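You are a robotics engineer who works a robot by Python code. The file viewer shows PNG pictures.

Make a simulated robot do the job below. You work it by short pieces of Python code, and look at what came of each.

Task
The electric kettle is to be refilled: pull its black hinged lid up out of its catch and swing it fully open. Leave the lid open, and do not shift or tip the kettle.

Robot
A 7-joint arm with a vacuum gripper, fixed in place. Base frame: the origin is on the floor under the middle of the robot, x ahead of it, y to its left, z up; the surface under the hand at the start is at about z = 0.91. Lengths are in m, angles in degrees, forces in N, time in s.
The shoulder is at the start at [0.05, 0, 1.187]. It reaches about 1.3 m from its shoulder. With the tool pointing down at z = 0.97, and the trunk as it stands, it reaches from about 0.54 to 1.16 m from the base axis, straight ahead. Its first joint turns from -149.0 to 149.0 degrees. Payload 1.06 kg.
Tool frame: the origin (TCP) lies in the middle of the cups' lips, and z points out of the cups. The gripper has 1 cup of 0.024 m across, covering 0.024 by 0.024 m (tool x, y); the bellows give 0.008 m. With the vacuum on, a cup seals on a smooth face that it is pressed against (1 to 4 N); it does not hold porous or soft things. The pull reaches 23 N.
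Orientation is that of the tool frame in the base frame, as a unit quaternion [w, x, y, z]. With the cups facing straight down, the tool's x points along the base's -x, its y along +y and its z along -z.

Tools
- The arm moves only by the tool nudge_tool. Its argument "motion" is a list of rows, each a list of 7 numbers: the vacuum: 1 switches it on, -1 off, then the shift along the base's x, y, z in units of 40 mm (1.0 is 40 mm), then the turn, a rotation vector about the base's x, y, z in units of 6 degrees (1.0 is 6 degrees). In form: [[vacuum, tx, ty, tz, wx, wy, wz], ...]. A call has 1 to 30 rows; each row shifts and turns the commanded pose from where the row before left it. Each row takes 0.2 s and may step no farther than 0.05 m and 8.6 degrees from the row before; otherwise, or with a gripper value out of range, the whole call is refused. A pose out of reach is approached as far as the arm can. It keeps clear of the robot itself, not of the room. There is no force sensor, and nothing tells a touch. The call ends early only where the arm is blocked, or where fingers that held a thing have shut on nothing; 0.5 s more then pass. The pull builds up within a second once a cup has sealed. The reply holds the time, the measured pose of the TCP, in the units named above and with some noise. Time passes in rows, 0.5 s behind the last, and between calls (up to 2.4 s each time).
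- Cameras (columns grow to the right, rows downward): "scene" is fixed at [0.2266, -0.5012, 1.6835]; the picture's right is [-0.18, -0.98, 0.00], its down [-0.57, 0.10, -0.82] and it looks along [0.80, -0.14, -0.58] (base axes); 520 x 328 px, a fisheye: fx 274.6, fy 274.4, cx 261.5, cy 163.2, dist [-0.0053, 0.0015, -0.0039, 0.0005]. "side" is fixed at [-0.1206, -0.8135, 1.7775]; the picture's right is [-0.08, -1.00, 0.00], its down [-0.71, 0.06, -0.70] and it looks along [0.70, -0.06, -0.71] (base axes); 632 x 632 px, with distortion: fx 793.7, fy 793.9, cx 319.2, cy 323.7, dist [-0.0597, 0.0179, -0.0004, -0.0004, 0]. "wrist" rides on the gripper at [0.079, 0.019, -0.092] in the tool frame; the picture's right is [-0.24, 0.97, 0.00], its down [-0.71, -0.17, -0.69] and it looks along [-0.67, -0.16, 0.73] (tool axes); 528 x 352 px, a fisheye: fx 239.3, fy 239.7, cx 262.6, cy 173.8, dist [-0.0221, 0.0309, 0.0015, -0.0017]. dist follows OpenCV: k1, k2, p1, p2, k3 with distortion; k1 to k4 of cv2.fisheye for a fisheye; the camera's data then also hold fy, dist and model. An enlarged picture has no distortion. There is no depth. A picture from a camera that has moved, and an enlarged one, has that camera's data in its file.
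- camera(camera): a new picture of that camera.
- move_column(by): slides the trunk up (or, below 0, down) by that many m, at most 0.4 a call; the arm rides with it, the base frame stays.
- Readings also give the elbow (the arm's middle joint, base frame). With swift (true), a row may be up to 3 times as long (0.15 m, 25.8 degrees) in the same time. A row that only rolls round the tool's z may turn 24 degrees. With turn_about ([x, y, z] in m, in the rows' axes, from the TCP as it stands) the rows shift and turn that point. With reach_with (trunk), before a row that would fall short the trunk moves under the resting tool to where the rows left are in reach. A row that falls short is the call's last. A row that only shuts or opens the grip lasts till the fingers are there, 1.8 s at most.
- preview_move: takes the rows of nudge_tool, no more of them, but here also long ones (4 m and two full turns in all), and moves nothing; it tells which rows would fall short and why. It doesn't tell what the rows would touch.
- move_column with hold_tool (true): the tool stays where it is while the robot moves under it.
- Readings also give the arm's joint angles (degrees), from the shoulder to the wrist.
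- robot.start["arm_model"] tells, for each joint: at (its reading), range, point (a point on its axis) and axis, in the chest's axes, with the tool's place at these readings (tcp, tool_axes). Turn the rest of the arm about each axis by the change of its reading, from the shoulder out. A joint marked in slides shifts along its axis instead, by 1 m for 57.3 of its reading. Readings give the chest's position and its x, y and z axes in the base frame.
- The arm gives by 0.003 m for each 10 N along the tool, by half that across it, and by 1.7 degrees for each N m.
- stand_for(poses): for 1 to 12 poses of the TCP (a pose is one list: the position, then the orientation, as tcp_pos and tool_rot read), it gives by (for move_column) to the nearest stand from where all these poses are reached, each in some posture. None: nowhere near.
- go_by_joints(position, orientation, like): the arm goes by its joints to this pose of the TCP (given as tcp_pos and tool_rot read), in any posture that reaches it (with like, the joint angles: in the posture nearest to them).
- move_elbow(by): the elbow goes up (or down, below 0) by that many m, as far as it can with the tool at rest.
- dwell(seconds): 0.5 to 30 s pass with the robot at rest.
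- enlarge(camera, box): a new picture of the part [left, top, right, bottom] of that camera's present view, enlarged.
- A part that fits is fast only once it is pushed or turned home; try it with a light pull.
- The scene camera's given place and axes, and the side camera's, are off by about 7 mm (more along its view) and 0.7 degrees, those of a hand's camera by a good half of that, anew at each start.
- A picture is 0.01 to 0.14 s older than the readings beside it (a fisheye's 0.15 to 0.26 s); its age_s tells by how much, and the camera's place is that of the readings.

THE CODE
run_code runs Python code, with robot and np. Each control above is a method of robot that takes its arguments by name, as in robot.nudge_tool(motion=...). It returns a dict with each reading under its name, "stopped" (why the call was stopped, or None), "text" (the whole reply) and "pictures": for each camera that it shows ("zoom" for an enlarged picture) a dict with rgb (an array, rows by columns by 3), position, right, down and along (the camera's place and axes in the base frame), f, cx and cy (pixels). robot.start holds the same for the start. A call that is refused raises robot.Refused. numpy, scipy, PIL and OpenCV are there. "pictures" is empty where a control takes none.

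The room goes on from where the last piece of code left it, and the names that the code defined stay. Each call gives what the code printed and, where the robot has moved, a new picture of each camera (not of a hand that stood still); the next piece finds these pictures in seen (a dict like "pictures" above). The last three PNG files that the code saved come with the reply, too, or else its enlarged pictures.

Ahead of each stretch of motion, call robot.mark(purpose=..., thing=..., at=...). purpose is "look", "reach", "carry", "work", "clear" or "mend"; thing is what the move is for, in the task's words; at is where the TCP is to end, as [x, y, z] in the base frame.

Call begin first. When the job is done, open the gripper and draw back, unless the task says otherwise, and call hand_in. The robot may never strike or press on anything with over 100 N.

Request:
begin()

```text
The code runs in /workdir/runs/start0.
clock: 0.0
tcp_pos: [0.2125, -0.9164, 1.3112]
tool_rot: [-0.001, 0.0, 1.0, 0.0]
joint angles: [79.9, 109.0, 15.6, 13.2, 0.0, -109.0, -79.9]
elbow: [0.1954, -0.8216, 1.4739]
trunk travel left (down, up): [-0.682, 0.028]
chest position: [0.0006, -0.0011, 1.1853]
chest axes: [[1.0, -0.0004, 0.0], [0.0004, 1.0, 0.0001], [0.0, -0.0001, 1.0]]
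at 0 s; pictures: scene, wrist, side
```

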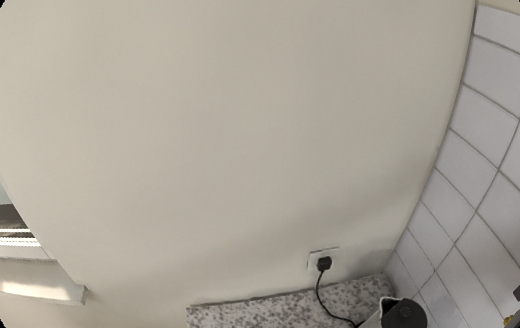

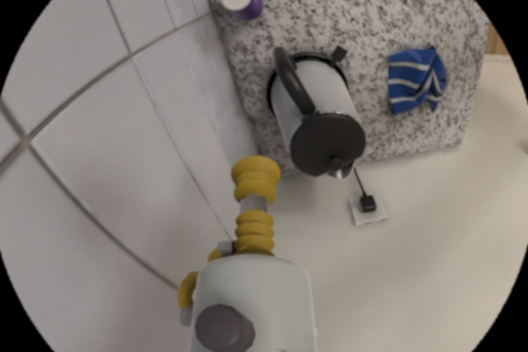

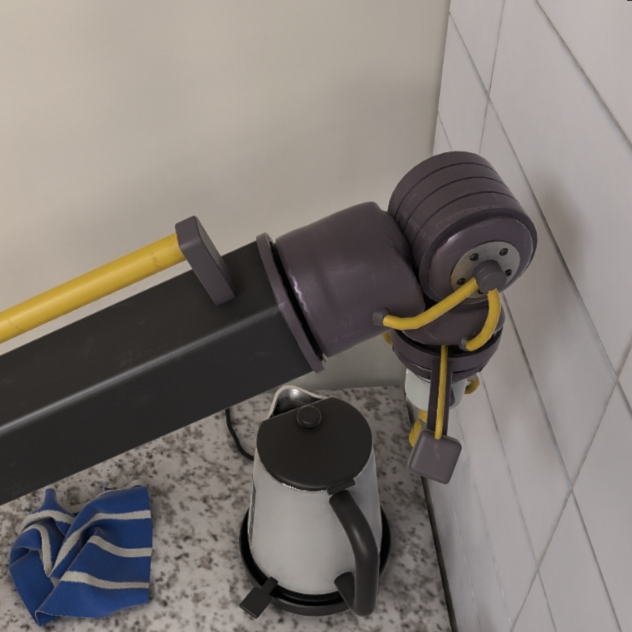

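```python
print(robot.start.keys())
print(robot.start['arm_model'])
for k,v in robot.start['pictures'].items():
    print(k,{a:b for a,b in v.items() if a!='rgb'})
z1=robot.enlarge(camera='side',box=[230,370,400,540])
z2=robot.enlarge(camera='wrist',box=[270,90,390,200])
z3=robot.enlarge(camera='scene',box=[360,268,440,328])
for z in (z1,z2,z3):
    print(z['text'])
    print({a:(b if a!='rgb' else b.shape) for a,b in z['pictures']['zoom'].items()})
```

```text
dict_keys(['stopped', 'text', 'clock', 'tcp_pos', 'tool_rot', 'joint angles', 'elbow', 'trunk travel left (down, up)', 'chest position', 'chest axes', 'pictures', 'arm_model'])
{'at': [79.88, 108.97, 15.59, 13.2, 0.0, -108.96, -79.86], 'range': [[-147.0, 147.0], [38.0, 138.0], [0.0, 18.0], [0.0, 18.0], [-164.0, 164.0], [-115.0, 115.0], [-172.0, 172.0]], 'point': [[0.05, 0.0001, -0.1299], [0.05, 0.0002, 0.0001], [0.155, -0.5882, 0.2055], [0.1966, -0.8214, 0.287], [0.1966, -0.8214, 0.287], [0.2132, -0.9145, 0.3195], [0.2132, -0.9145, 0.2545]], 'axis': [[0.0, -0.0001, -1.0], [-0.9845, -0.1756, 0.0], [0.1661, -0.931, 0.3251], [0.1661, -0.931, 0.3251], [0.1661, -0.931, 0.3251], [-0.9845, -0.1756, 0.0], [0.0, -0.0001, -1.0]], 'slides': [False, False, True, True, False, False, False], 'tcp': [0.2132, -0.9145, 0.1265], 'tool_axes': [[-1.0, 0.0004, 0.0], [0.0004, 1.0, -0.0001], [0.0, -0.0001, -1.0]]}
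scene {'position': array([ 0.2266, -0.5012,  1.6835]), 'right': array([-0.1759, -0.9844,  0.    ]), 'down': array([-0.569 ,  0.1017, -0.816 ]), 'along': array([ 0.8033, -0.1436, -0.578 ]), 'f': 274.6, 'cx': 261.5, 'cy': 163.2, 'fy': 274.4, 'dist': array([-0.0053,  0.0015, -0.0039,  0.0005]), 'model': 'fisheye', 'age_s': 0.231}
wrist {'position': array([ 0.1327, -0.8965,  1.4055]), 'right': array([2.366e-01, 9.717e-01, 1.000e-04]), 'down': array([ 0.7073, -0.1723,  0.6857]), 'along': array([ 0.6662, -0.1621, -0.7279]), 'f': 239.3, 'cx': 262.6, 'cy': 173.8, 'fy': 239.7, 'dist': array([-0.0221,  0.0309,  0.0015, -0.0017]), 'model': 'fisheye', 'age_s': 0.238}
side {'position': array([-0.1206, -0.8135,  1.7775]), 'right': array([-0.0839, -0.9965,  0.    ]), 'down': array([-0.7067,  0.0595, -0.705 ]), 'along': array([ 0.7026, -0.0592, -0.7092]), 'f': 793.7, 'cx': 319.2, 'cy': 323.7, 'fy': 793.9, 'dist': array([-0.0597,  0.0179, -0.0004, -0.0004,  0.    ]), 'model': 'radial', 'age_s': 0.099}
3.69 times; it has an f, cx and cy of its own
{'position': array([-0.1206, -0.8135,  1.7775]), 'right': array([-0.0839, -0.9965,  0.    ]), 'down': array([-0.7067,  0.0595, -0.705 ]), 'along': array([ 0.7026, -0.0592, -0.7092]), 'f': 2932.3, 'cx': 331.4, 'cy': -171.3, 'age_s': 0.099, 'rgb': (632, 632, 3)}
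3.74 times; it has an f, cx and cy of its own
{'position': array([ 0.1327, -0.8965,  1.4055]), 'right': array([2.366e-01, 9.717e-01, 1.000e-04]), 'down': array([ 0.7073, -0.1723,  0.6857]), 'along': array([ 0.6662, -0.1621, -0.7279]), 'f': 894.5, 'cx': -28.0, 'cy': 391.6, 'age_s': 0.238, 'rgb': (528, 528, 3)}
3.72 times; it has an f, cx and cy of its own
{'position': array([ 0.2266, -0.5012,  1.6835]), 'right': array([-0.1759, -0.9844,  0.    ]), 'down': array([-0.569 ,  0.1017, -0.816 ]), 'along': array([ 0.8033, -0.1436, -0.578 ]), 'f': 1020.5, 'cx': -404.5, 'cy': -382.4, 'age_s': 0.231, 'rgb': (520, 520, 3)}
at 0 s; pictures: 002_zoom.png, 003_zoom.png, 004_zoom.png
```

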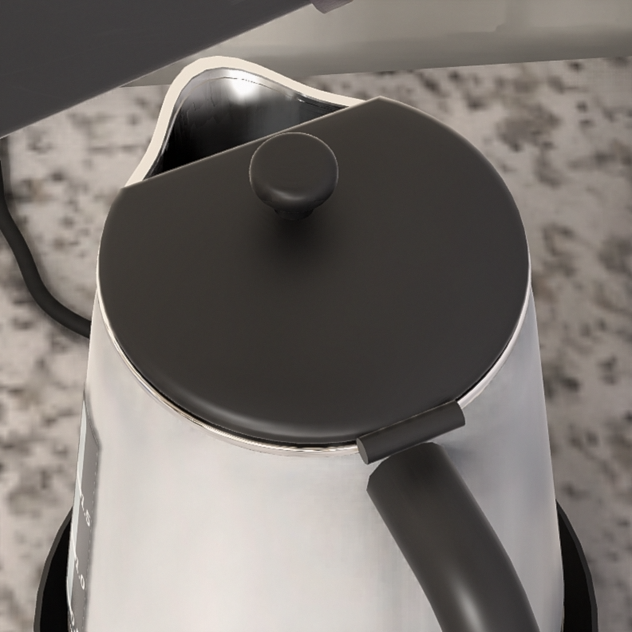

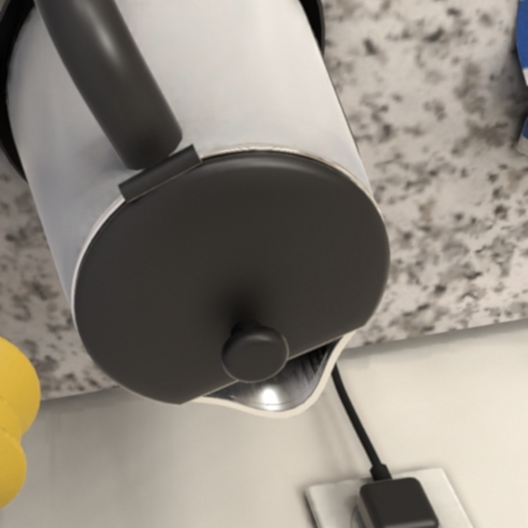

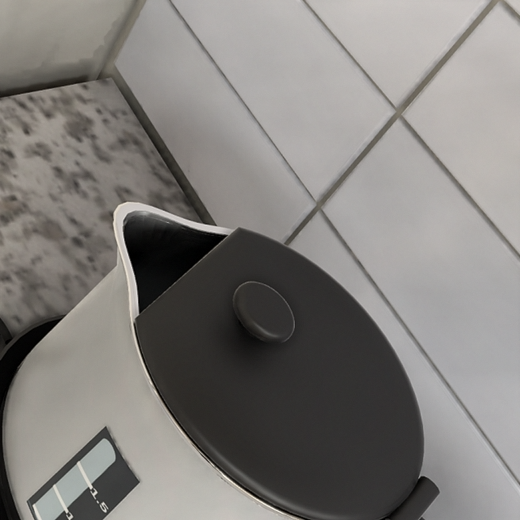

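```python
from PIL import Image, ImageDraw
import cv2
from scipy.spatial.transform import Rotation as Rot
np.set_printoptions(precision=4,suppress=True)
S,W,C=[z['pictures']['zoom'] for z in (z1,z2,z3)]
def ray(p,uv):
    x=(uv[0]-p['cx'])/p['f']; y=(uv[1]-p['cy'])/p.get('fy',p['f'])
    if 'dist' in p:
        K=np.array([[p['f'],0,p['cx']],[0,p['fy'],p['cy']],[0,0,1.]])
        pt=np.array([[uv]],float)
        x,y=(cv2.fisheye.undistortPoints(pt,K,np.array(p['dist'])) if p['model']=='fisheye' else cv2.undistortPoints(pt,K,np.array(p['dist'])))[0,0]
    d=p['along']+x*p['right']+y*p['down']; return np.array(p['position']),d/np.linalg.norm(d)
def proj(p,X):
    X=np.atleast_2d(X)-p['position']
    c=np.c_[X@p['right'],X@p['down'],X@p['along']]
    if 'dist' in p:
        K=np.array([[p['f'],0,p['cx']],[0,p['fy'],p['cy']],[0,0,1.]])
        if p['model']=='fisheye': return cv2.fisheye.projectPoints(c[None],np.zeros(3),np.zeros(3),K,np.array(p['dist']))[0].reshape(-1,2)
        return cv2.projectPoints(c,np.zeros(3),np.zeros(3),K,np.array(p['dist']))[0].reshape(-1,2)
    return np.c_[p['cx']+p['f']*c[:,0]/c[:,2],p['cy']+p['f']*c[:,1]/c[:,2]]
def tri(obs):
    A=np.zeros((3,3));b=np.zeros(3);R=[ray(*o) for o in obs]
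    for o,d in R:
        M=np.eye(3)-np.outer(d,d);A+=M;b+=M@o
    X=np.linalg.solve(A,b)
    return X,np.array([np.linalg.norm(np.cross(X-o,d)) for o,d in R])
F={'A':[(S,(380,97)),(W,(181,404)),(C,(239,228))],'B':[(S,(123,187)),(W,(362,327)),(C,(135,320))],
'knob':[(S,(293,166)),(W,(255,357)),(C,(265,309))],
'h+':[(S,(364,451)),(W,(196,154))],'h-':[(S,(461,414)),(W,(124,192)),(C,(429,485))],
'spout':[(S,(212,59)),(W,(290,416)),(C,(120,205))]}
for k,o in F.items():
    print(k,*tri(o), 'pair SW',*tri(o[:2]))
a=robot.enlarge(camera='side',box=[200,360,480,632])
b=robot.enlarge(camera='wrist',box=[200,0,420,220])
c=robot.enlarge(camera='side',box=[330,280,560,510])
```

```text
A [ 0.413  -0.8714  1.1275] [0.0014 0.0022 0.0035] pair SW [ 0.4113 -0.8724  1.1314] [0.0004 0.0004]
B [ 0.3873 -0.7966  1.1255] [0.0022 0.0035 0.0057] pair SW [ 0.3891 -0.7983  1.127 ] [0.0007 0.0007]
knob [ 0.372  -0.844   1.1501] [0.0014 0.0021 0.0034] pair SW [ 0.3741 -0.8449  1.1499] [0.0004 0.0004]
h+ [ 0.2985 -0.8573  1.1249] [0.0001 0.0001] pair SW [ 0.2985 -0.8573  1.1249] [0.0001 0.0001]
h- [ 0.3064 -0.8826  1.1244] [0.0018 0.0014 0.0031] pair SW [ 0.306  -0.8834  1.1274] [0.0001 0.0001]
spout [ 0.438  -0.8238  1.1198] [0.0019 0.0035 0.0051] pair SW [ 0.4341 -0.8259  1.1267] [0.0009 0.0009]
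at 0 s; pictures: 005_zoom.png, 006_zoom.png, 007_zoom.png
```

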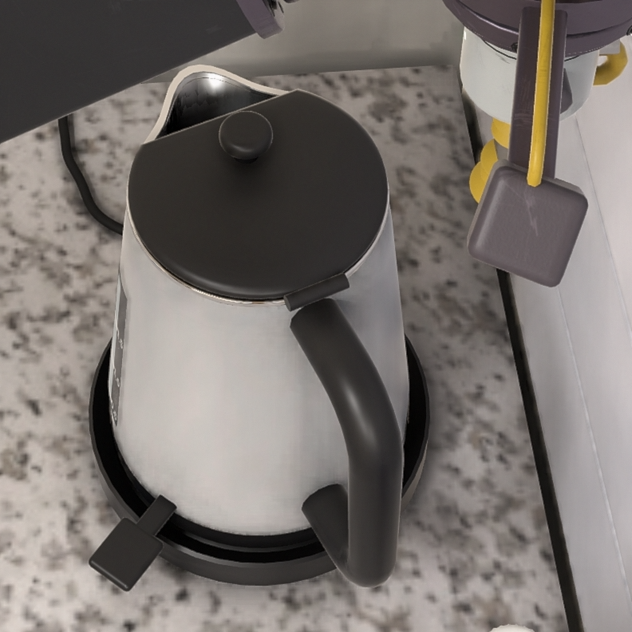

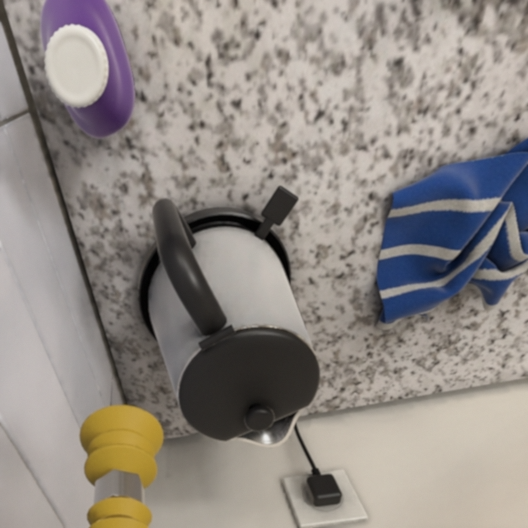

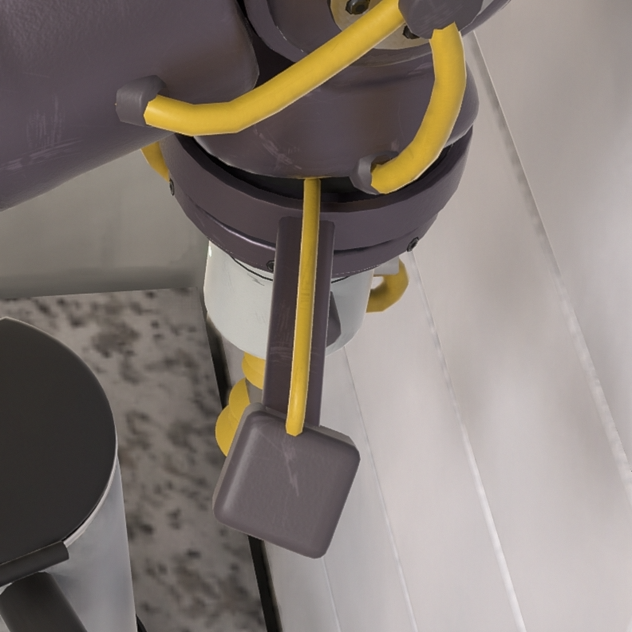

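```python
P0=robot.start['pictures']
def onz(p,uv,z):
    o,d=ray(p,uv); return o+d*(z-o[2])/d[2]
A_=a['pictures']['zoom'];B_=b['pictures']['zoom']
for uv in [(578,630),(530,370),(510,280),(460,66)]: print('wall side',onz(A_,uv,0.91))
for uv in [(5,20),(60,210),(122,400)]: print('wall wrist',onz(B_,uv,0.91))
for z in (0.91,1.0,1.05,1.1): print('cap',onz(B_,(76,66),z), onz(B_,(80,107),z), onz(A_,(512,625),z))
print(tri([(B_,(82,107)),(A_,(512,625))]))
print('switch',tri([(B_,(280,205)),(A_,(126,553))]))
d=robot.enlarge(camera='side',box=[255,385,375,505])
e=robot.enlarge(camera='wrist',box=[285,100,370,185])
f=robot.enlarge(camera='scene',box=[378,283,433,328])
```

```text
wall side [ 0.2371 -0.9974  0.91  ]
wall side [ 0.3827 -1.001   0.91  ]
wall side [ 0.4415 -1.0005  0.91  ]
wall side [ 0.6037 -0.9976  0.91  ]
wall wrist [ 0.0838 -0.9974  0.91  ]
wall wrist [ 0.2333 -1.0039  0.91  ]
wall wrist [ 0.5086 -1.0051  0.91  ]
cap [ 0.1259 -0.9477  0.91  ] [ 0.1542 -0.9536  0.91  ] [ 0.2423 -0.9653  0.91  ]
cap [ 0.1271 -0.9384  1.    ] [ 0.1503 -0.9432  1.    ] [ 0.2047 -0.9495  1.    ]
cap [ 0.1278 -0.9333  1.05  ] [ 0.1481 -0.9375  1.05  ] [ 0.1837 -0.9408  1.05  ]
cap [ 0.1285 -0.9281  1.1   ] [ 0.146  -0.9317  1.1   ] [ 0.1628 -0.932   1.1   ]
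(array([ 0.1444, -0.925 ,  1.1438]), array([0.0006, 0.0006]))
switch (array([ 0.2724, -0.7781,  0.9567]), array([0.001, 0.001]))
at 0 s; pictures: 008_zoom.png, 009_zoom.png, 010_zoom.png
```

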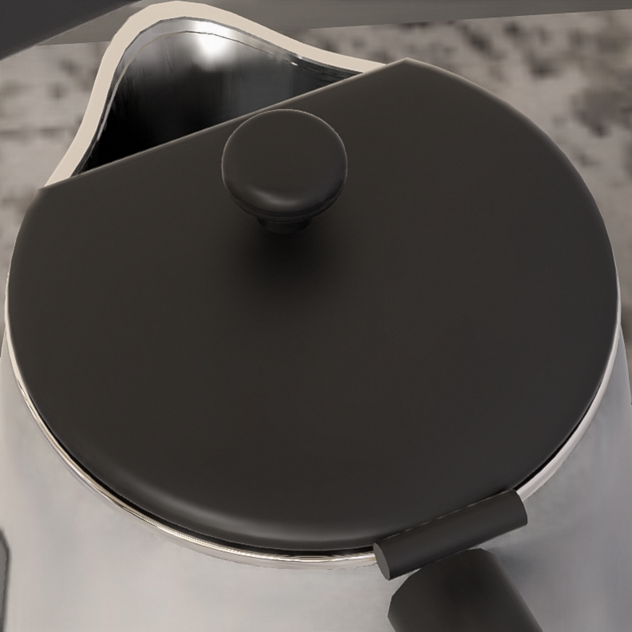

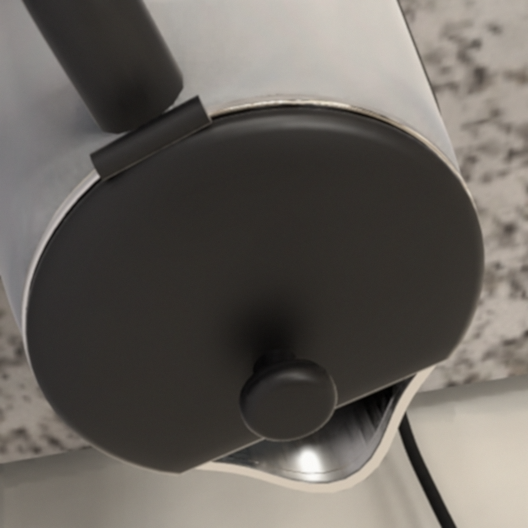

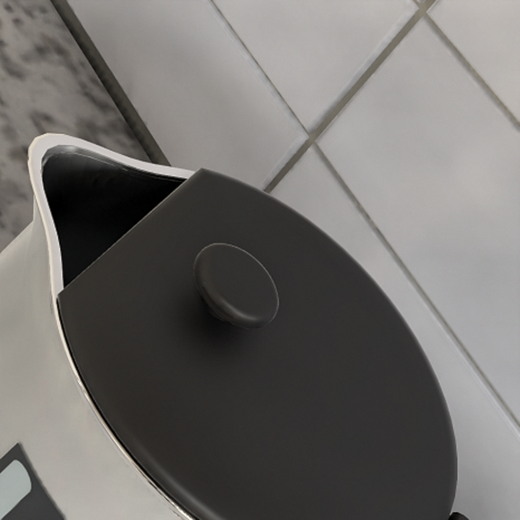

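```python
D,E,G=[z['pictures']['zoom'] for z in (d,e,f)]
from scipy.optimize import least_squares
outD=[(406,59),(470,84),(530,122),(580,178),(610,240),(620,300),(605,365),(570,435),(530,480),(300,552),(200,538),(120,495),(60,435),(22,370),(7,300),(14,240),(38,190)]
outE=[(180,473),(120,455),(70,418),(35,365),(27,310),(45,250),(85,198),(230,113),(290,105),(360,117),(420,148),(465,195),(484,255),(474,315),(447,359)]
for z in (1.122,1.126,1.13):
  for p,o in ((D,outD),(E,outE)):
    X=np.array([onz(p,uv,z) for uv in o])
    r=least_squares(lambda q:np.hypot(X[:,0]-q[0],X[:,1]-q[1])-q[2],[0.36,-0.85,0.06])
    print(z,r.x,np.abs(r.fun).max())
F2={'A':[(D,(406,59)),(E,(180,473))],'B':[(D,(39,189)),(E,(447,359))],'knob':[(D,(284,157)),(E,(289,404))],'h+':[(D,(382,561)),(E,(204,108))],'h-':[(D,(520,506)),(E,(97,166))]}
for k,o in F2.items(): print(k,*tri(o))
ang=np.radians(18.6);u=np.array([np.cos(ang),np.sin(ang),0]);v=np.array([-u[1],u[0],0]);zz=np.array([0,0,1.])
H=np.array([0.302,-0.870,1.126])
def quat(R): q=R.as_quat(); return [q[3],q[0],q[1],q[2]]
def rot(q): return Rot.from_quat([q[1],q[2],q[3],q[0]])
def mkrows(poses,vac):
    rows=[]
    for i in range(1,len(poses)):
        dp=(poses[i][0]-poses[i-1][0])/0.04
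        w=np.degrees((poses[i][1]*poses[i-1][1].inv()).as_rotvec())/6
        rows.append([vac if np.isscalar(vac) else vac[i-1],*map(float,dp),*map(float,w)])
    return rows
p0=np.array(robot.start['tcp_pos']);R0=rot([0,0,1,0])
for roll in (-70,-90,-110):
    R1=Rot.from_euler('z',roll,degrees=True)*R0
    cp=H+0.085*u+0.031*v+0.006*zz
    poses=[(p0,R0),(cp+0.045*zz,R1),(cp,R1)]
    for t in range(10,111,10):
        Q=Rot.from_rotvec(-v*np.radians(t));poses.append((H+Q.apply(cp-H),Q*R1))
    print(roll,robot.preview_move(motion=mkrows(poses,-1))['text'])
```

```text
1.122 [ 0.3633 -0.8495  0.0595] 0.0010585240772949742
1.122 [ 0.3643 -0.8486  0.0607] 0.0013008072122311226
1.126 [ 0.3603 -0.8493  0.0592] 0.0010520654170589894
1.126 [ 0.3611 -0.8493  0.0599] 0.0012824538701952173
1.13 [ 0.3574 -0.8491  0.0588] 0.0010456064414440802
1.13 [ 0.3578 -0.85    0.059 ] 0.0012641000778206846
A [ 0.4126 -0.8725  1.1302] [0.0006 0.0006]
B [ 0.388  -0.7976  1.1278] [0.0007 0.0007]
knob [ 0.3733 -0.8449  1.1508] [0.0003 0.0003]
h+ [ 0.2982 -0.857   1.1251] [0.0003 0.0003]
h- [ 0.3086 -0.8836  1.1239] [0.0003 0.0003]
-70 every row is in reach
-90 every row is in reach
-110 every row is in reach
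at 0 s; pictures: scene, wrist, side
```

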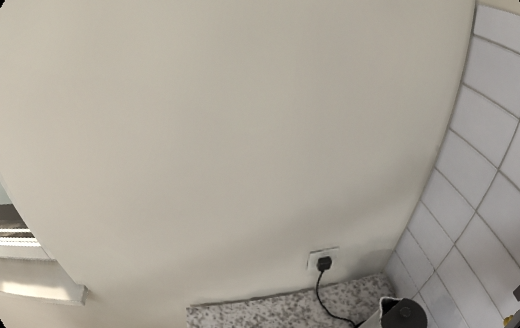

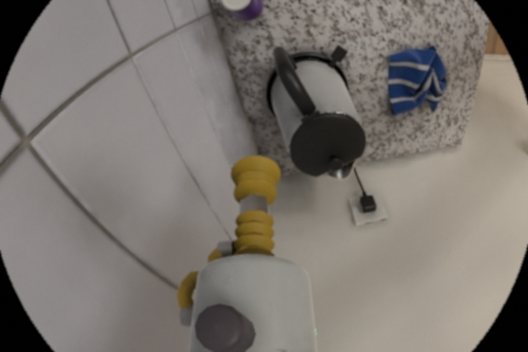

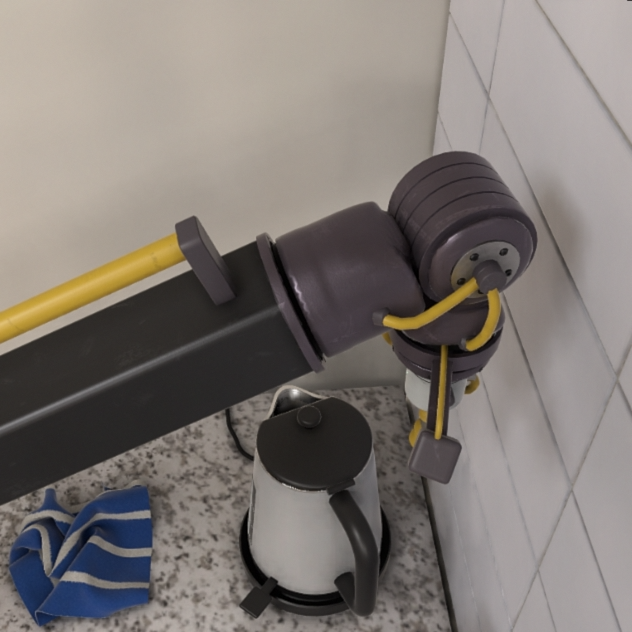

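```python
ang=np.radians(20);u=np.array([np.cos(ang),np.sin(ang),0]);v=np.array([-u[1],u[0],0])
H=np.array([0.3034,-0.8703,1.1245])
cp=H+0.080*u+0.030*v+0.008*zz
R1=Rot.from_euler('z',-85,degrees=True)*R0
p1=cp+0.04*zz
def prof(n,r=2):
    w=np.ones(n)
    for i in range(min(r,n//2)): w[i]=w[-1-i]=(i+1)/(r+1)
    return np.r_[0,np.cumsum(w)/w.sum()]
poses=[]
for s in prof(13):
    p=p0+(p1-p0)*np.array([1-(1-s)**1.4,1-(1-s)**1.4,s**1.2])
    poses.append((p,Rot.from_euler('z',-85*s,degrees=True)*R0))
rows=mkrows(poses,-1)
robot.mark(purpose='reach',thing="kettle's black hinged lid",at=list(map(float,cp)))
r1=robot.nudge_tool(motion=rows);print(r1['text'],p1)
cmd=poses[-1]
g=robot.enlarge(camera='wrist',box=[130,60,360,290])
h=robot.enlarge(camera='side',box=[230,350,400,520])
```

```text
clock: 3.0
tcp_pos: [0.3687, -0.8129, 1.1741]
tool_rot: [-0.001, 0.677, 0.736, -0.002]
joint angles: [68.5, 101.7, 12.9, 10.7, -0.3, -101.7, 16.7]
elbow: [0.3324, -0.7208, 1.348]
joints allow a turn about the tool's z of: [150.0, -180.0]
trunk travel left (down, up): [-0.682, 0.028]
chest position: [0.0007, -0.001, 1.1853]
chest axes: [[1.0, 0.0, -0.0001], [0.0, 1.0, 0.0001], [0.0001, -0.0001, 1.0]] [ 0.3683 -0.8147  1.1725]
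at 3 s; pictures: scene, wrist, side, 016_zoom.png, 017_zoom.png
```

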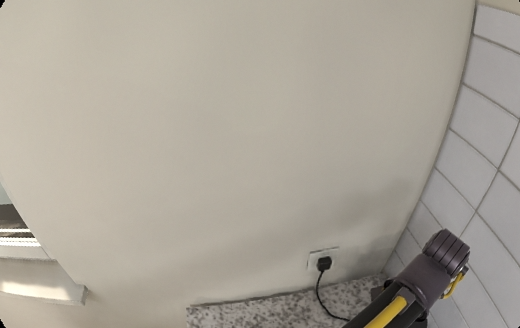

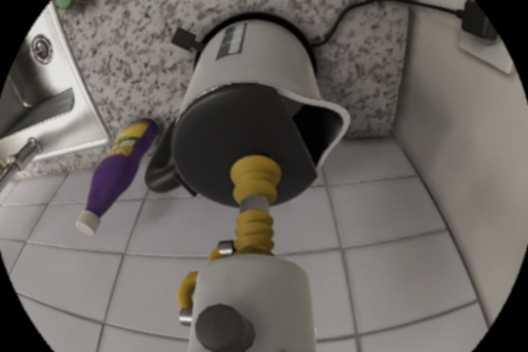

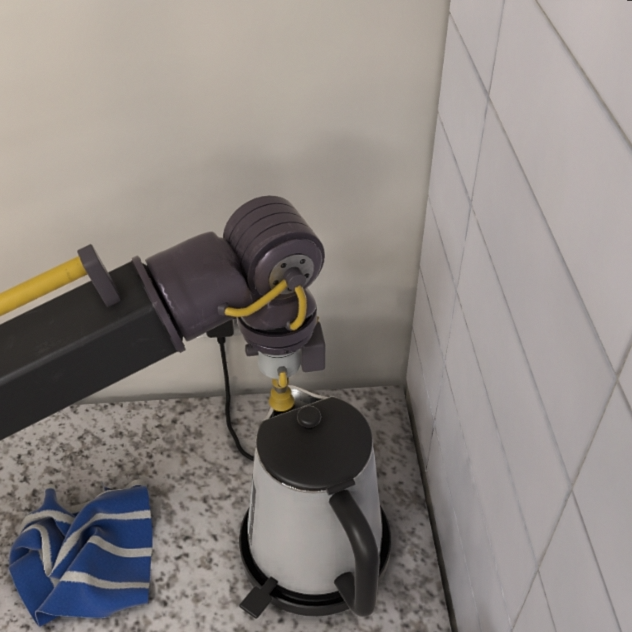

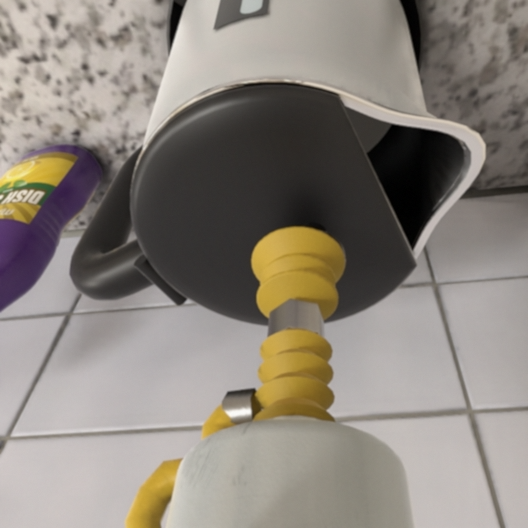

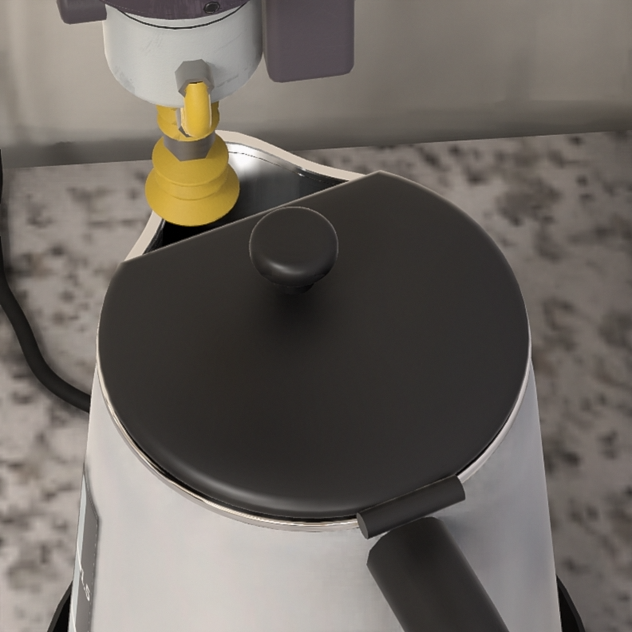

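```python
P1=dict(seen)
Gz,Hz=g['pictures']['zoom'],h['pictures']['zoom']
print(proj(Gz,r1['tcp_pos']),proj(Hz,r1['tcp_pos']),proj(Hz,p1))
for i in range(4):
    t=robot.camera(camera='wrist'); print(t.get('tcp_pos'),t['pictures']['wrist']['position'],t['pictures']['wrist']['along'])
i1=robot.enlarge(camera='wrist',box=[140,140,230,230])
i2=robot.enlarge(camera='wrist',box=[255,75,365,185])
i3=robot.enlarge(camera='wrist',box=[40,110,180,250])
```

```text
[[309.7028 245.8229]] [[173.0823 205.6298]] [[180.3987 210.1496]]
None [ 0.3821 -0.7324  1.2665] [-0.11   -0.6776 -0.7272]
None [ 0.3821 -0.7324  1.2665] [-0.11   -0.6776 -0.7272]
None [ 0.3821 -0.7324  1.2665] [-0.11   -0.6776 -0.7272]
None [ 0.3821 -0.7324  1.2665] [-0.11   -0.6776 -0.7272]
at 3 s; pictures: 023_zoom.png, 024_zoom.png, 025_zoom.png
```

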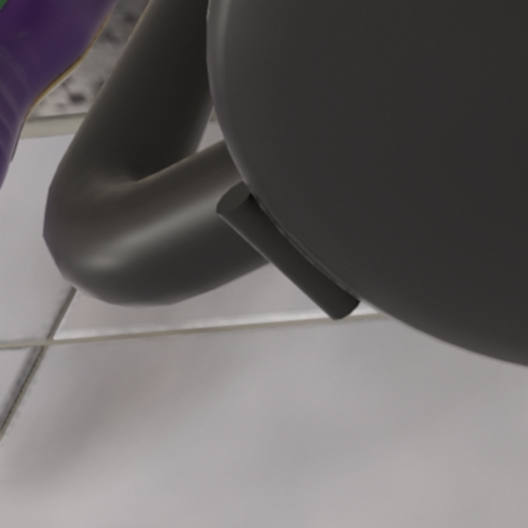

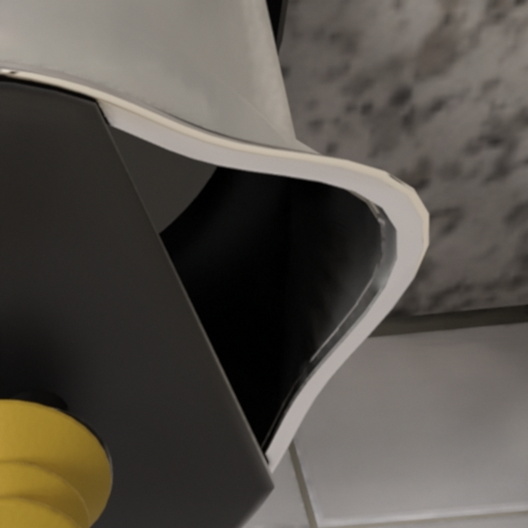

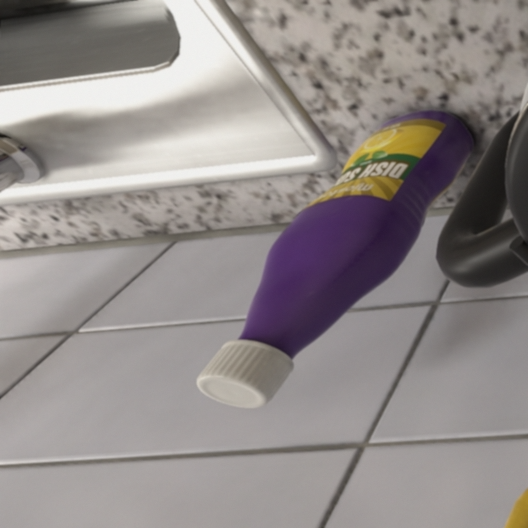

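```python
I1,I2,I3=[z['pictures']['zoom'] for z in (i1,i2,i3)]
def corr(p,x):
    M=np.array([p['right'],p['down'],p['along']]).T
    U,_,Vt=np.linalg.svd(M);M=U@Vt
    M2=M@Rot.from_rotvec(x[3:]).as_matrix()
    q=dict(p);q['position']=p['position']+M@x[:3];q['right'],q['down'],q['along']=M2.T;return q
obs={'A':[('s',D,(406,59)),('w',E,(180,473)),('w',I2,(274,487)),('c',G,(202,168))],
'B':[('s',D,(39,189)),('w',E,(447,359)),('w',I2,(97,101)),('c',G,(58,296))],
'knob':[('s',D,(284,157)),('w',E,(289,404)),('c',G,(239,283))],
'h+':[('s',D,(382,561)),('w',E,(204,108)),('w',I1,(233,198))],
'h-':[('s',D,(520,506)),('w',E,(97,166)),('w',I1,(345,306))],
'cap':[('w',B_,(74,66)),('w',I3,(231,391))]}
fix=[(np.array(r1['tcp_pos'])*0.5+0.5*p1,'s',Hz,(193,189),0.001),(np.array(r1['tcp_pos']),'w',Gz,(298.5,262),0.001)]
names=list(obs)
X0=np.array([tri([(p,uv) for c,p,uv in obs[n]])[0] for n in names])
for n in names:
    o=[(p,uv) for c,p,uv in obs[n] if c=='w']
    if len(o)>1: print('wrist only',n,*tri(o))
def res(q):
    cx={'w':q[:6],'s':q[6:12],'c':q[12:18]};X=q[18:].reshape(-1,3);r=[]
    for k,sc in (('w',.55),('s',1),('c',1)):
        r+=list(cx[k][:3]/(np.array([.004,.004,.007])*sc))+list(cx[k][3:]/np.radians(.45*sc))
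    for n,x in zip(names,X):
        for c,p,uv in obs[n]:
            o,dd=ray(corr(p,cx[c]),uv);r+=list(np.cross(x-o,dd)/0.0007)
    for x,c,p,uv,sg in fix:
        o,dd=ray(corr(p,cx[c]),uv);r+=list(np.cross(x-o,dd)/sg)
    r+=[(X[0,2]-X[1,2])/0.0005,(X[3,2]-X[4,2])/0.0003]
    return np.array(r)
sol=least_squares(res,np.r_[np.zeros(18),X0.ravel()],x_scale=0.001)
q=sol.x;print(sol.cost,q[:18].reshape(3,6))
for n,x in zip(names,q[18:].reshape(-1,3)):print(n,x)
CX={'w':q[:6],'s':q[6:12],'c':q[12:18]}
print('cam in tool',rot(r1['tool_rot']).inv().apply(Gz['position']-r1['tcp_pos']))
print('tap base',onz(corr(I3,CX['w']),(15,160),0.91))
```

```text
wrist only A [ 0.4078 -0.8714  1.1313] [0.0034 0.0034]
wrist only B [ 0.3838 -0.7952  1.1289] [0.0046 0.0046]
wrist only h+ [ 0.2918 -0.854   1.1292] [0.0049 0.0049]
wrist only h- [ 0.3006 -0.8807  1.1299] [0.0047 0.0047]
wrist only cap [ 0.1249 -0.9187  1.1403] [0.0073 0.0073]
29.705072815094752 [[ 0.0036 -0.0033  0.0061  0.0058  0.0121 -0.0049]
 [-0.0011  0.0021  0.0015 -0.0027 -0.0053  0.0031]
 [ 0.0015  0.0012  0.0064 -0.0007  0.0024  0.0058]]
A [ 0.4107 -0.8661  1.126 ]
B [ 0.3847 -0.7912  1.1256]
knob [ 0.3696 -0.8389  1.1491]
h+ [ 0.296  -0.8509  1.1229]
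h- [ 0.3053 -0.8772  1.1229]
cap [ 0.1294 -0.9185  1.1312]
cam in tool [ 0.079   0.0197 -0.0926]
tap base [-0.2111 -0.8851  0.91  ]
at 3 s; pictures: none, as the robot has not moved
```

```python
j1=robot.enlarge(camera='side',box=[255,370,315,430]);J1=j1['pictures']['zoom']
j2=robot.enlarge(camera='wrist',box=[215,140,295,220]);J2=j2['pictures']['zoom']
Xc,rc=tri([(Hz,(193,189)),(Gz,(298.5,262))]);print('cup',Xc,rc,r1['tcp_pos'])
for n in ['A','B','h+','h-']:
    o=[(p,uv) for c,p,uv in obs[n]]
    X,rr=tri([o[0],o[2]]);print(n,X,rr,X-Xc+r1['tcp_pos'])
print(sol.fun.round(1))
print({k:v for k,v in J1.items() if k!='rgb'},{k:v for k,v in J2.items() if k!='rgb'})
```

```text
cup [ 0.3669 -0.8166  1.1794] [0.0027 0.0027] [0.3687, -0.8129, 1.1741]
A [ 0.4074 -0.8705  1.1317] [0.003 0.003] [ 0.4092 -0.8667  1.1264]
B [ 0.3827 -0.7944  1.13  ] [0.0038 0.0038] [ 0.3845 -0.7907  1.1247]
h+ [ 0.2918 -0.8529  1.1307] [0.0044 0.0044] [ 0.2936 -0.8491  1.1255]
h- [ 0.3006 -0.8794  1.1312] [0.0043 0.0043] [ 0.3024 -0.8757  1.1259]
[ 1.6 -1.5  1.6  1.3  2.8 -1.1 -0.3  0.5  0.2 -0.3 -0.7  0.4  0.4  0.3
  0.9 -0.1  0.3  0.7 -0.1  0.3 -0.1  1.   0.   1.1 -1.   0.2 -0.4 -0.8
 -0.7  0.2 -0.3  0.4 -0.2 -0.4  0.1 -0.3 -0.1 -1.3  0.6  1.1  1.1 -0.3
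 -0.  -0.  -0.   0.2  0.4  0.2 -0.3 -0.3  0.1 -0.1  0.1 -0.1 -0.1  0.1
 -0.   0.3 -0.2  0.  -0.2 -0.1 -0.1  0.2 -0.3  0.1 -0.1  0.2 -0.2 -2.6
 -1.7  0.2  1.1  0.5 -2.9  0.8 -1.1  0.7 -0.7 -1.4  1.4  0.8 -0.2]
{'position': array([-0.1206, -0.8135,  1.7775]), 'right': array([-0.0839, -0.9965,  0.    ]), 'down': array([-0.7067,  0.0595, -0.705 ]), 'along': array([ 0.7026, -0.0592, -0.7092]), 'f': 8342.6, 'cx': 675.6, 'cy': -487.0, 'age_s': 0.095} {'position': array([ 0.3821, -0.7324,  1.2665]), 'right': array([ 0.988 , -0.1545, -0.0054]), 'down': array([-0.1086, -0.7191,  0.6864]), 'along': array([-0.11  , -0.6776, -0.7272]), 'f': 1541.2, 'cx': 314.7, 'cy': 222.1, 'age_s': 0.234}
at 3 s; pictures: 026_zoom.png, 027_zoom.png
```

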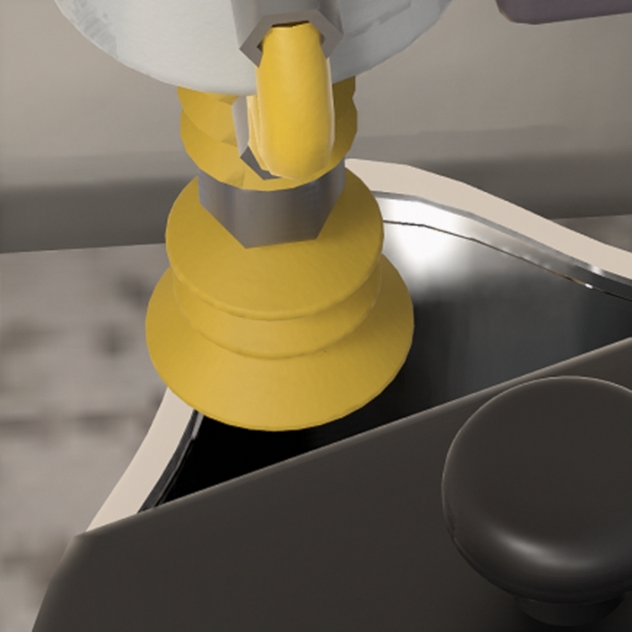

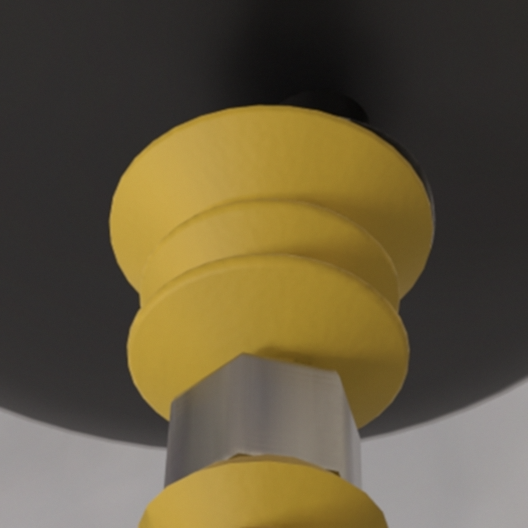

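```python
def corr2(p,x,tcp):
    q=dict(p);Q=Rot.from_rotvec(x[3:]);q['position']=tcp+x[:3]+Q.apply(p['position']-tcp)
    for k in ('right','down','along'):q[k]=Q.apply(p[k])
    return q
t1=np.array(r1['tcp_pos'])
def camof(c,p,q):
    cx={'w':q[:6],'s':q[6:12],'c':q[12:18]}
    pp=corr(p,cx[c])
    if c=='w': pp=corr2(pp,q[18:24],p0) if p['position'][2]>1.35 else corr2(pp,q[24:30],t1)
    return pp
def res2(q):
    X=q[30:].reshape(-1,3);r=[]
    for i,sc in ((0,.7),(6,1),(12,1)):
        r+=list(q[i:i+3]/(np.array([.004,.004,.007])*sc))+list(q[i+3:i+6]/np.radians(.5*sc))
    for i in (18,24): r+=list(q[i:i+3]/0.0008)+list(q[i+3:i+6]/np.radians(.15))
    for n,x in zip(names,X):
        for c,p,uv in obs[n]:
            o,dd=ray(camof(c,p,q),uv);r+=list(np.cross(x-o,dd)/(0.0007 if n!='cap' else 0.0015))
    tt=t1+q[24:27]
    for c,p,uv in (('s',J1,(280,327)),('w',J2,(272,226))):
        o,dd=ray(camof(c,p,q),uv);r+=list(np.cross(tt-o,dd)/0.0005)
    cs,cw=camof('s',J1,q),camof('w',J2,q)
    r+=[(267/J1['f']*((tt-cs['position'])@cs['along'])-323/J2['f']*((tt-cw['position'])@cw['along']))/0.0003]
    r+=[(X[0,2]-X[1,2])/0.0005,(X[3,2]-X[4,2])/0.0003]
    return np.array(r)
sol=least_squares(res2,np.r_[np.zeros(30),X0.ravel()],x_scale=0.001);q=sol.x
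print(sol.cost,q[:30].reshape(5,6));PT=dict(zip(names,q[30:].reshape(-1,3)));print(PT)
CX={'w':q[:6],'s':q[6:12],'c':q[12:18]}
H=(PT['h+']+PT['h-'])/2;m=(PT['A']+PT['B'])/2
print('angles',np.degrees(np.arctan2(*(m-H)[1::-1])),np.degrees(np.arctan2(*(PT['knob']-H)[1::-1])),np.degrees(np.arctan2(*(PT['B']-PT['A'])[1::-1]))-90)
def loc(X): X=np.array(X)-H; return np.array([X@u,X@v,X@zz])
for k in PT: print(k,loc(PT[k]))
for c,p,uvs in (('s',D,[(80,171),(150,146),(220,121),(300,94),(360,72)]),('w',I2,[(125,165),(160,238),(210,345),(250,432)]),('c',G,[(90,261),(130,225),(170,192)])):
    for uv in uvs:
        o,dd=ray(camof(c,p,q),uv);X=o+dd*((m-o)@u)/(dd@u);print(c,loc(X))
# knob stem foot
o,dd=ray(camof('s',D,q),(284,234));X=o+dd*((PT['knob']-0.0055*np.array([1,0,0])-o)[0])/dd[0];print('stem foot',loc(X))
outG=[(338,93),(280,84),(220,90),(170,115),(140,155),(131,200),(140,245),(190,300),(250,321),(330,321),(380,301),(416,265)]
outC=[(202,168),(260,190),(330,238),(400,315),(440,390),(457,470),(58,296),(75,355),(120,430),(200,505)]
def rr(x):
    r=[]
    for c,p,o in (('s',D,outD),('w',E,outE),('w',Gz,outG),('c',G,outC)):
        X=np.array([onz(camof(c,p,q),uv,x[2]) for uv in o]);r+=list(np.hypot(X[:,0]-x[0],X[:,1]-x[1])-x[3])
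    return r
s2=least_squares(rr,[0.356,-0.844,1.125,0.06]);print(s2.x,loc(s2.x[:3]),np.abs(s2.fun).max())
```

```text
14.30404957468038 [[ 0.0019 -0.0035  0.0048  0.0046  0.0121 -0.0045]
 [-0.0005  0.0011 -0.0024 -0.0038 -0.005   0.0054]
 [ 0.0014  0.0009  0.0056 -0.0008  0.003   0.0062]
 [-0.0005  0.0004  0.0001  0.0012  0.0007 -0.0011]
 [ 0.0005 -0.0004 -0.     -0.0005  0.0002  0.0031]]
{'A': array([ 0.4103, -0.8667,  1.1258]), 'B': array([ 0.3842, -0.7914,  1.1254]), 'knob': array([ 0.3692, -0.8394,  1.1489]), 'h+': array([ 0.2948, -0.8513,  1.1231]), 'h-': array([ 0.3041, -0.8777,  1.1231]), 'cap': array([ 0.1276, -0.9192,  1.1317])}
angles 19.930582562013527 19.81496888791487 19.12955389595996
A [ 0.1034 -0.04    0.0027]
B [0.1046 0.0397 0.0024]
knob [ 0.0741 -0.0002  0.0258]
h+ [ 0.0001  0.014  -0.    ]
h- [-0.0001 -0.014   0.    ]
cap [-0.1802  0.0074  0.0086]
s [0.104  0.0308 0.0039]
s [0.104  0.0158 0.0037]
s [0.104  0.0007 0.0035]
s [ 0.104  -0.0168  0.0028]
s [ 0.104  -0.0301  0.0029]
w [ 0.104   0.0272 -0.003 ]
w [ 0.104   0.0144 -0.0016]
w [ 0.104  -0.0054  0.0021]
w [ 0.104  -0.0228  0.0061]
c [0.104  0.0315 0.0183]
c [0.104  0.0099 0.0187]
c [ 0.104  -0.0167  0.0119]
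stem foot [0.0692 0.0023 0.0092]
[ 0.3572 -0.8438  1.1238  0.0589] [ 0.0614 -0.0002  0.0007] 0.004258052710376305
at 3 s; pictures: none, as the robot has not moved
```

```python
ang=np.radians(19.7);u=np.array([np.cos(ang),np.sin(ang),0]);v=np.array([-u[1],u[0],0])
cmd=(np.array([0.3686,-0.8136,1.1735]),R1)
cp=H+0.081*u+0.028*v;cp[2]=1.1265
pa=cmd[0]
poses=[cmd]
for sx,z in ((.4,1.166),(.85,1.155),(1,1.144),(1,1.136),(1,1.131),(1,1.128),(1,cp[2]),(1,cp[2])):
    p=pa+(cp-pa)*sx;p[2]=z;poses.append((p,R1))
robot.mark(purpose='reach',thing="kettle's black hinged lid",at=list(map(float,cp)))
r2=robot.nudge_tool(motion=mkrows(poses,[-1,-1,-1,-1,1,1,1,1]));print(r2['text'],cp);cmd=poses[-1]
k1=robot.enlarge(camera='wrist',box=[215,140,295,220])
k2=robot.enlarge(camera='side',box=[255,385,375,505])
k3=robot.enlarge(camera='wrist',box=[130,90,380,300])
```

```text
clock: 4.7
tcp_pos: [0.3658, -0.8088, 1.1302]
tool_rot: [0.002, 0.676, 0.737, -0.004]
joint angles: [68.6, 98.9, 12.5, 10.3, -0.3, -98.5, 16.5]
elbow: [0.3308, -0.7168, 1.3044]
joints allow a turn about the tool's z of: [150.0, -180.0]
trunk travel left (down, up): [-0.682, 0.028]
chest position: [0.0004, 0.0001, 1.1861]
chest axes: [[1.0, 0.0001, 0.0003], [-0.0001, 1.0, -0.0008], [-0.0003, 0.0008, 1.0]] [ 0.3663 -0.8109  1.1265]
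at 5 s; pictures: scene, wrist, side, 029_zoom.png, 030_zoom.png, 031_zoom.png
```

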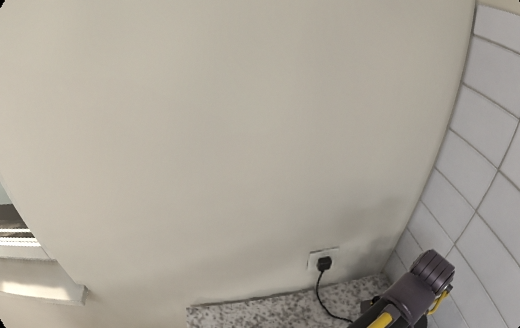

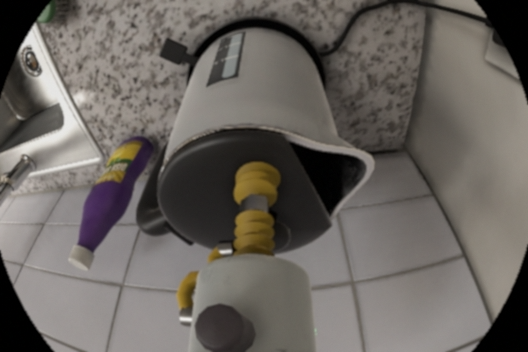

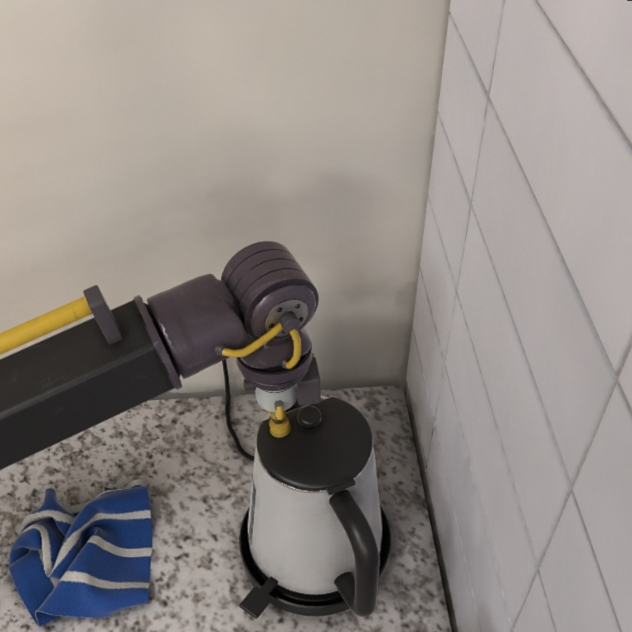

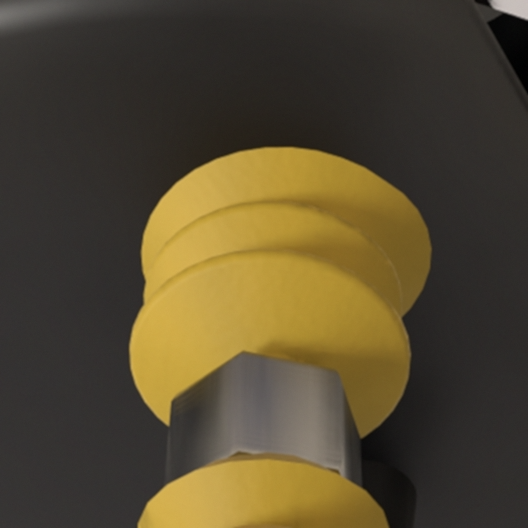

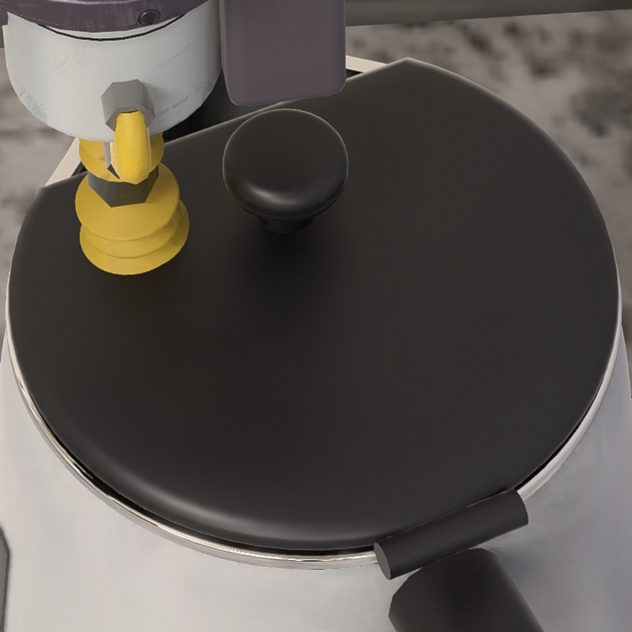

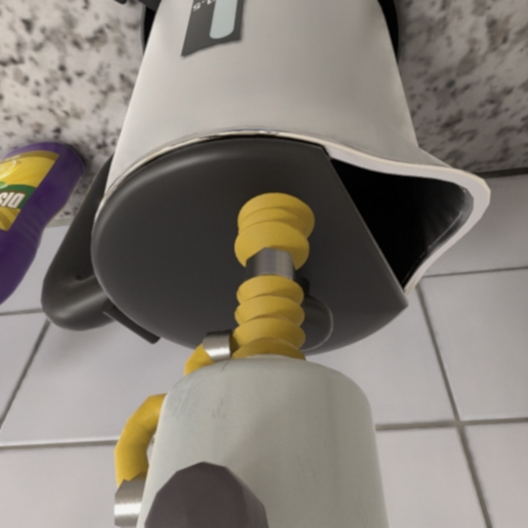

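```python
ref_side=robot.enlarge(camera='side',box=[220,452,400,632])['pictures']['zoom']
c0=cp.copy();c0[2]=1.131
def arc(t,lag=0,c=None):
    c=c0 if c is None else c
    return (H+Rot.from_rotvec(-v*np.radians(t)).apply(c-H),Rot.from_rotvec(-v*np.radians(t-lag))*R1)
poses=[cmd]+[arc(t) for t in (0,1.5,3,4.5,6,8,10,12)]
robot.mark(purpose='work',thing="kettle's black hinged lid",at=list(map(float,poses[-1][0])))
r3=robot.nudge_tool(motion=mkrows(poses,1));cmd=poses[-1];print(r3['text'],cmd[0],quat(cmd[1]))
k2=robot.enlarge(camera='side',box=[200,360,480,632])
k3=robot.enlarge(camera='wrist',box=[130,90,380,300])
```

```text
clock: 6.7
tcp_pos: [0.3645, -0.8106, 1.1486]
tool_rot: [0.049, 0.673, 0.732, 0.09]
joint angles: [71.5, 99.8, 12.6, 10.4, 12.1, -99.6, 15.7]
elbow: [0.2997, -0.7301, 1.3187]
joints allow a turn about the tool's z of: [150.0, -180.0]
trunk travel left (down, up): [-0.682, 0.028]
chest position: [0.0006, -0.0004, 1.186]
chest axes: [[1.0, 0.0001, 0.0002], [-0.0001, 1.0, -0.0004], [-0.0002, 0.0004, 1.0]] [ 0.3631 -0.812   1.1477] [np.float64(0.04875067880329263), np.float64(0.6718892537701718), np.float64(0.7332384544164774), np.float64(0.09246388997503499)]
at 7 s; pictures: scene, wrist, side, 033_zoom.png, 035_zoom.png, 036_zoom.png
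```

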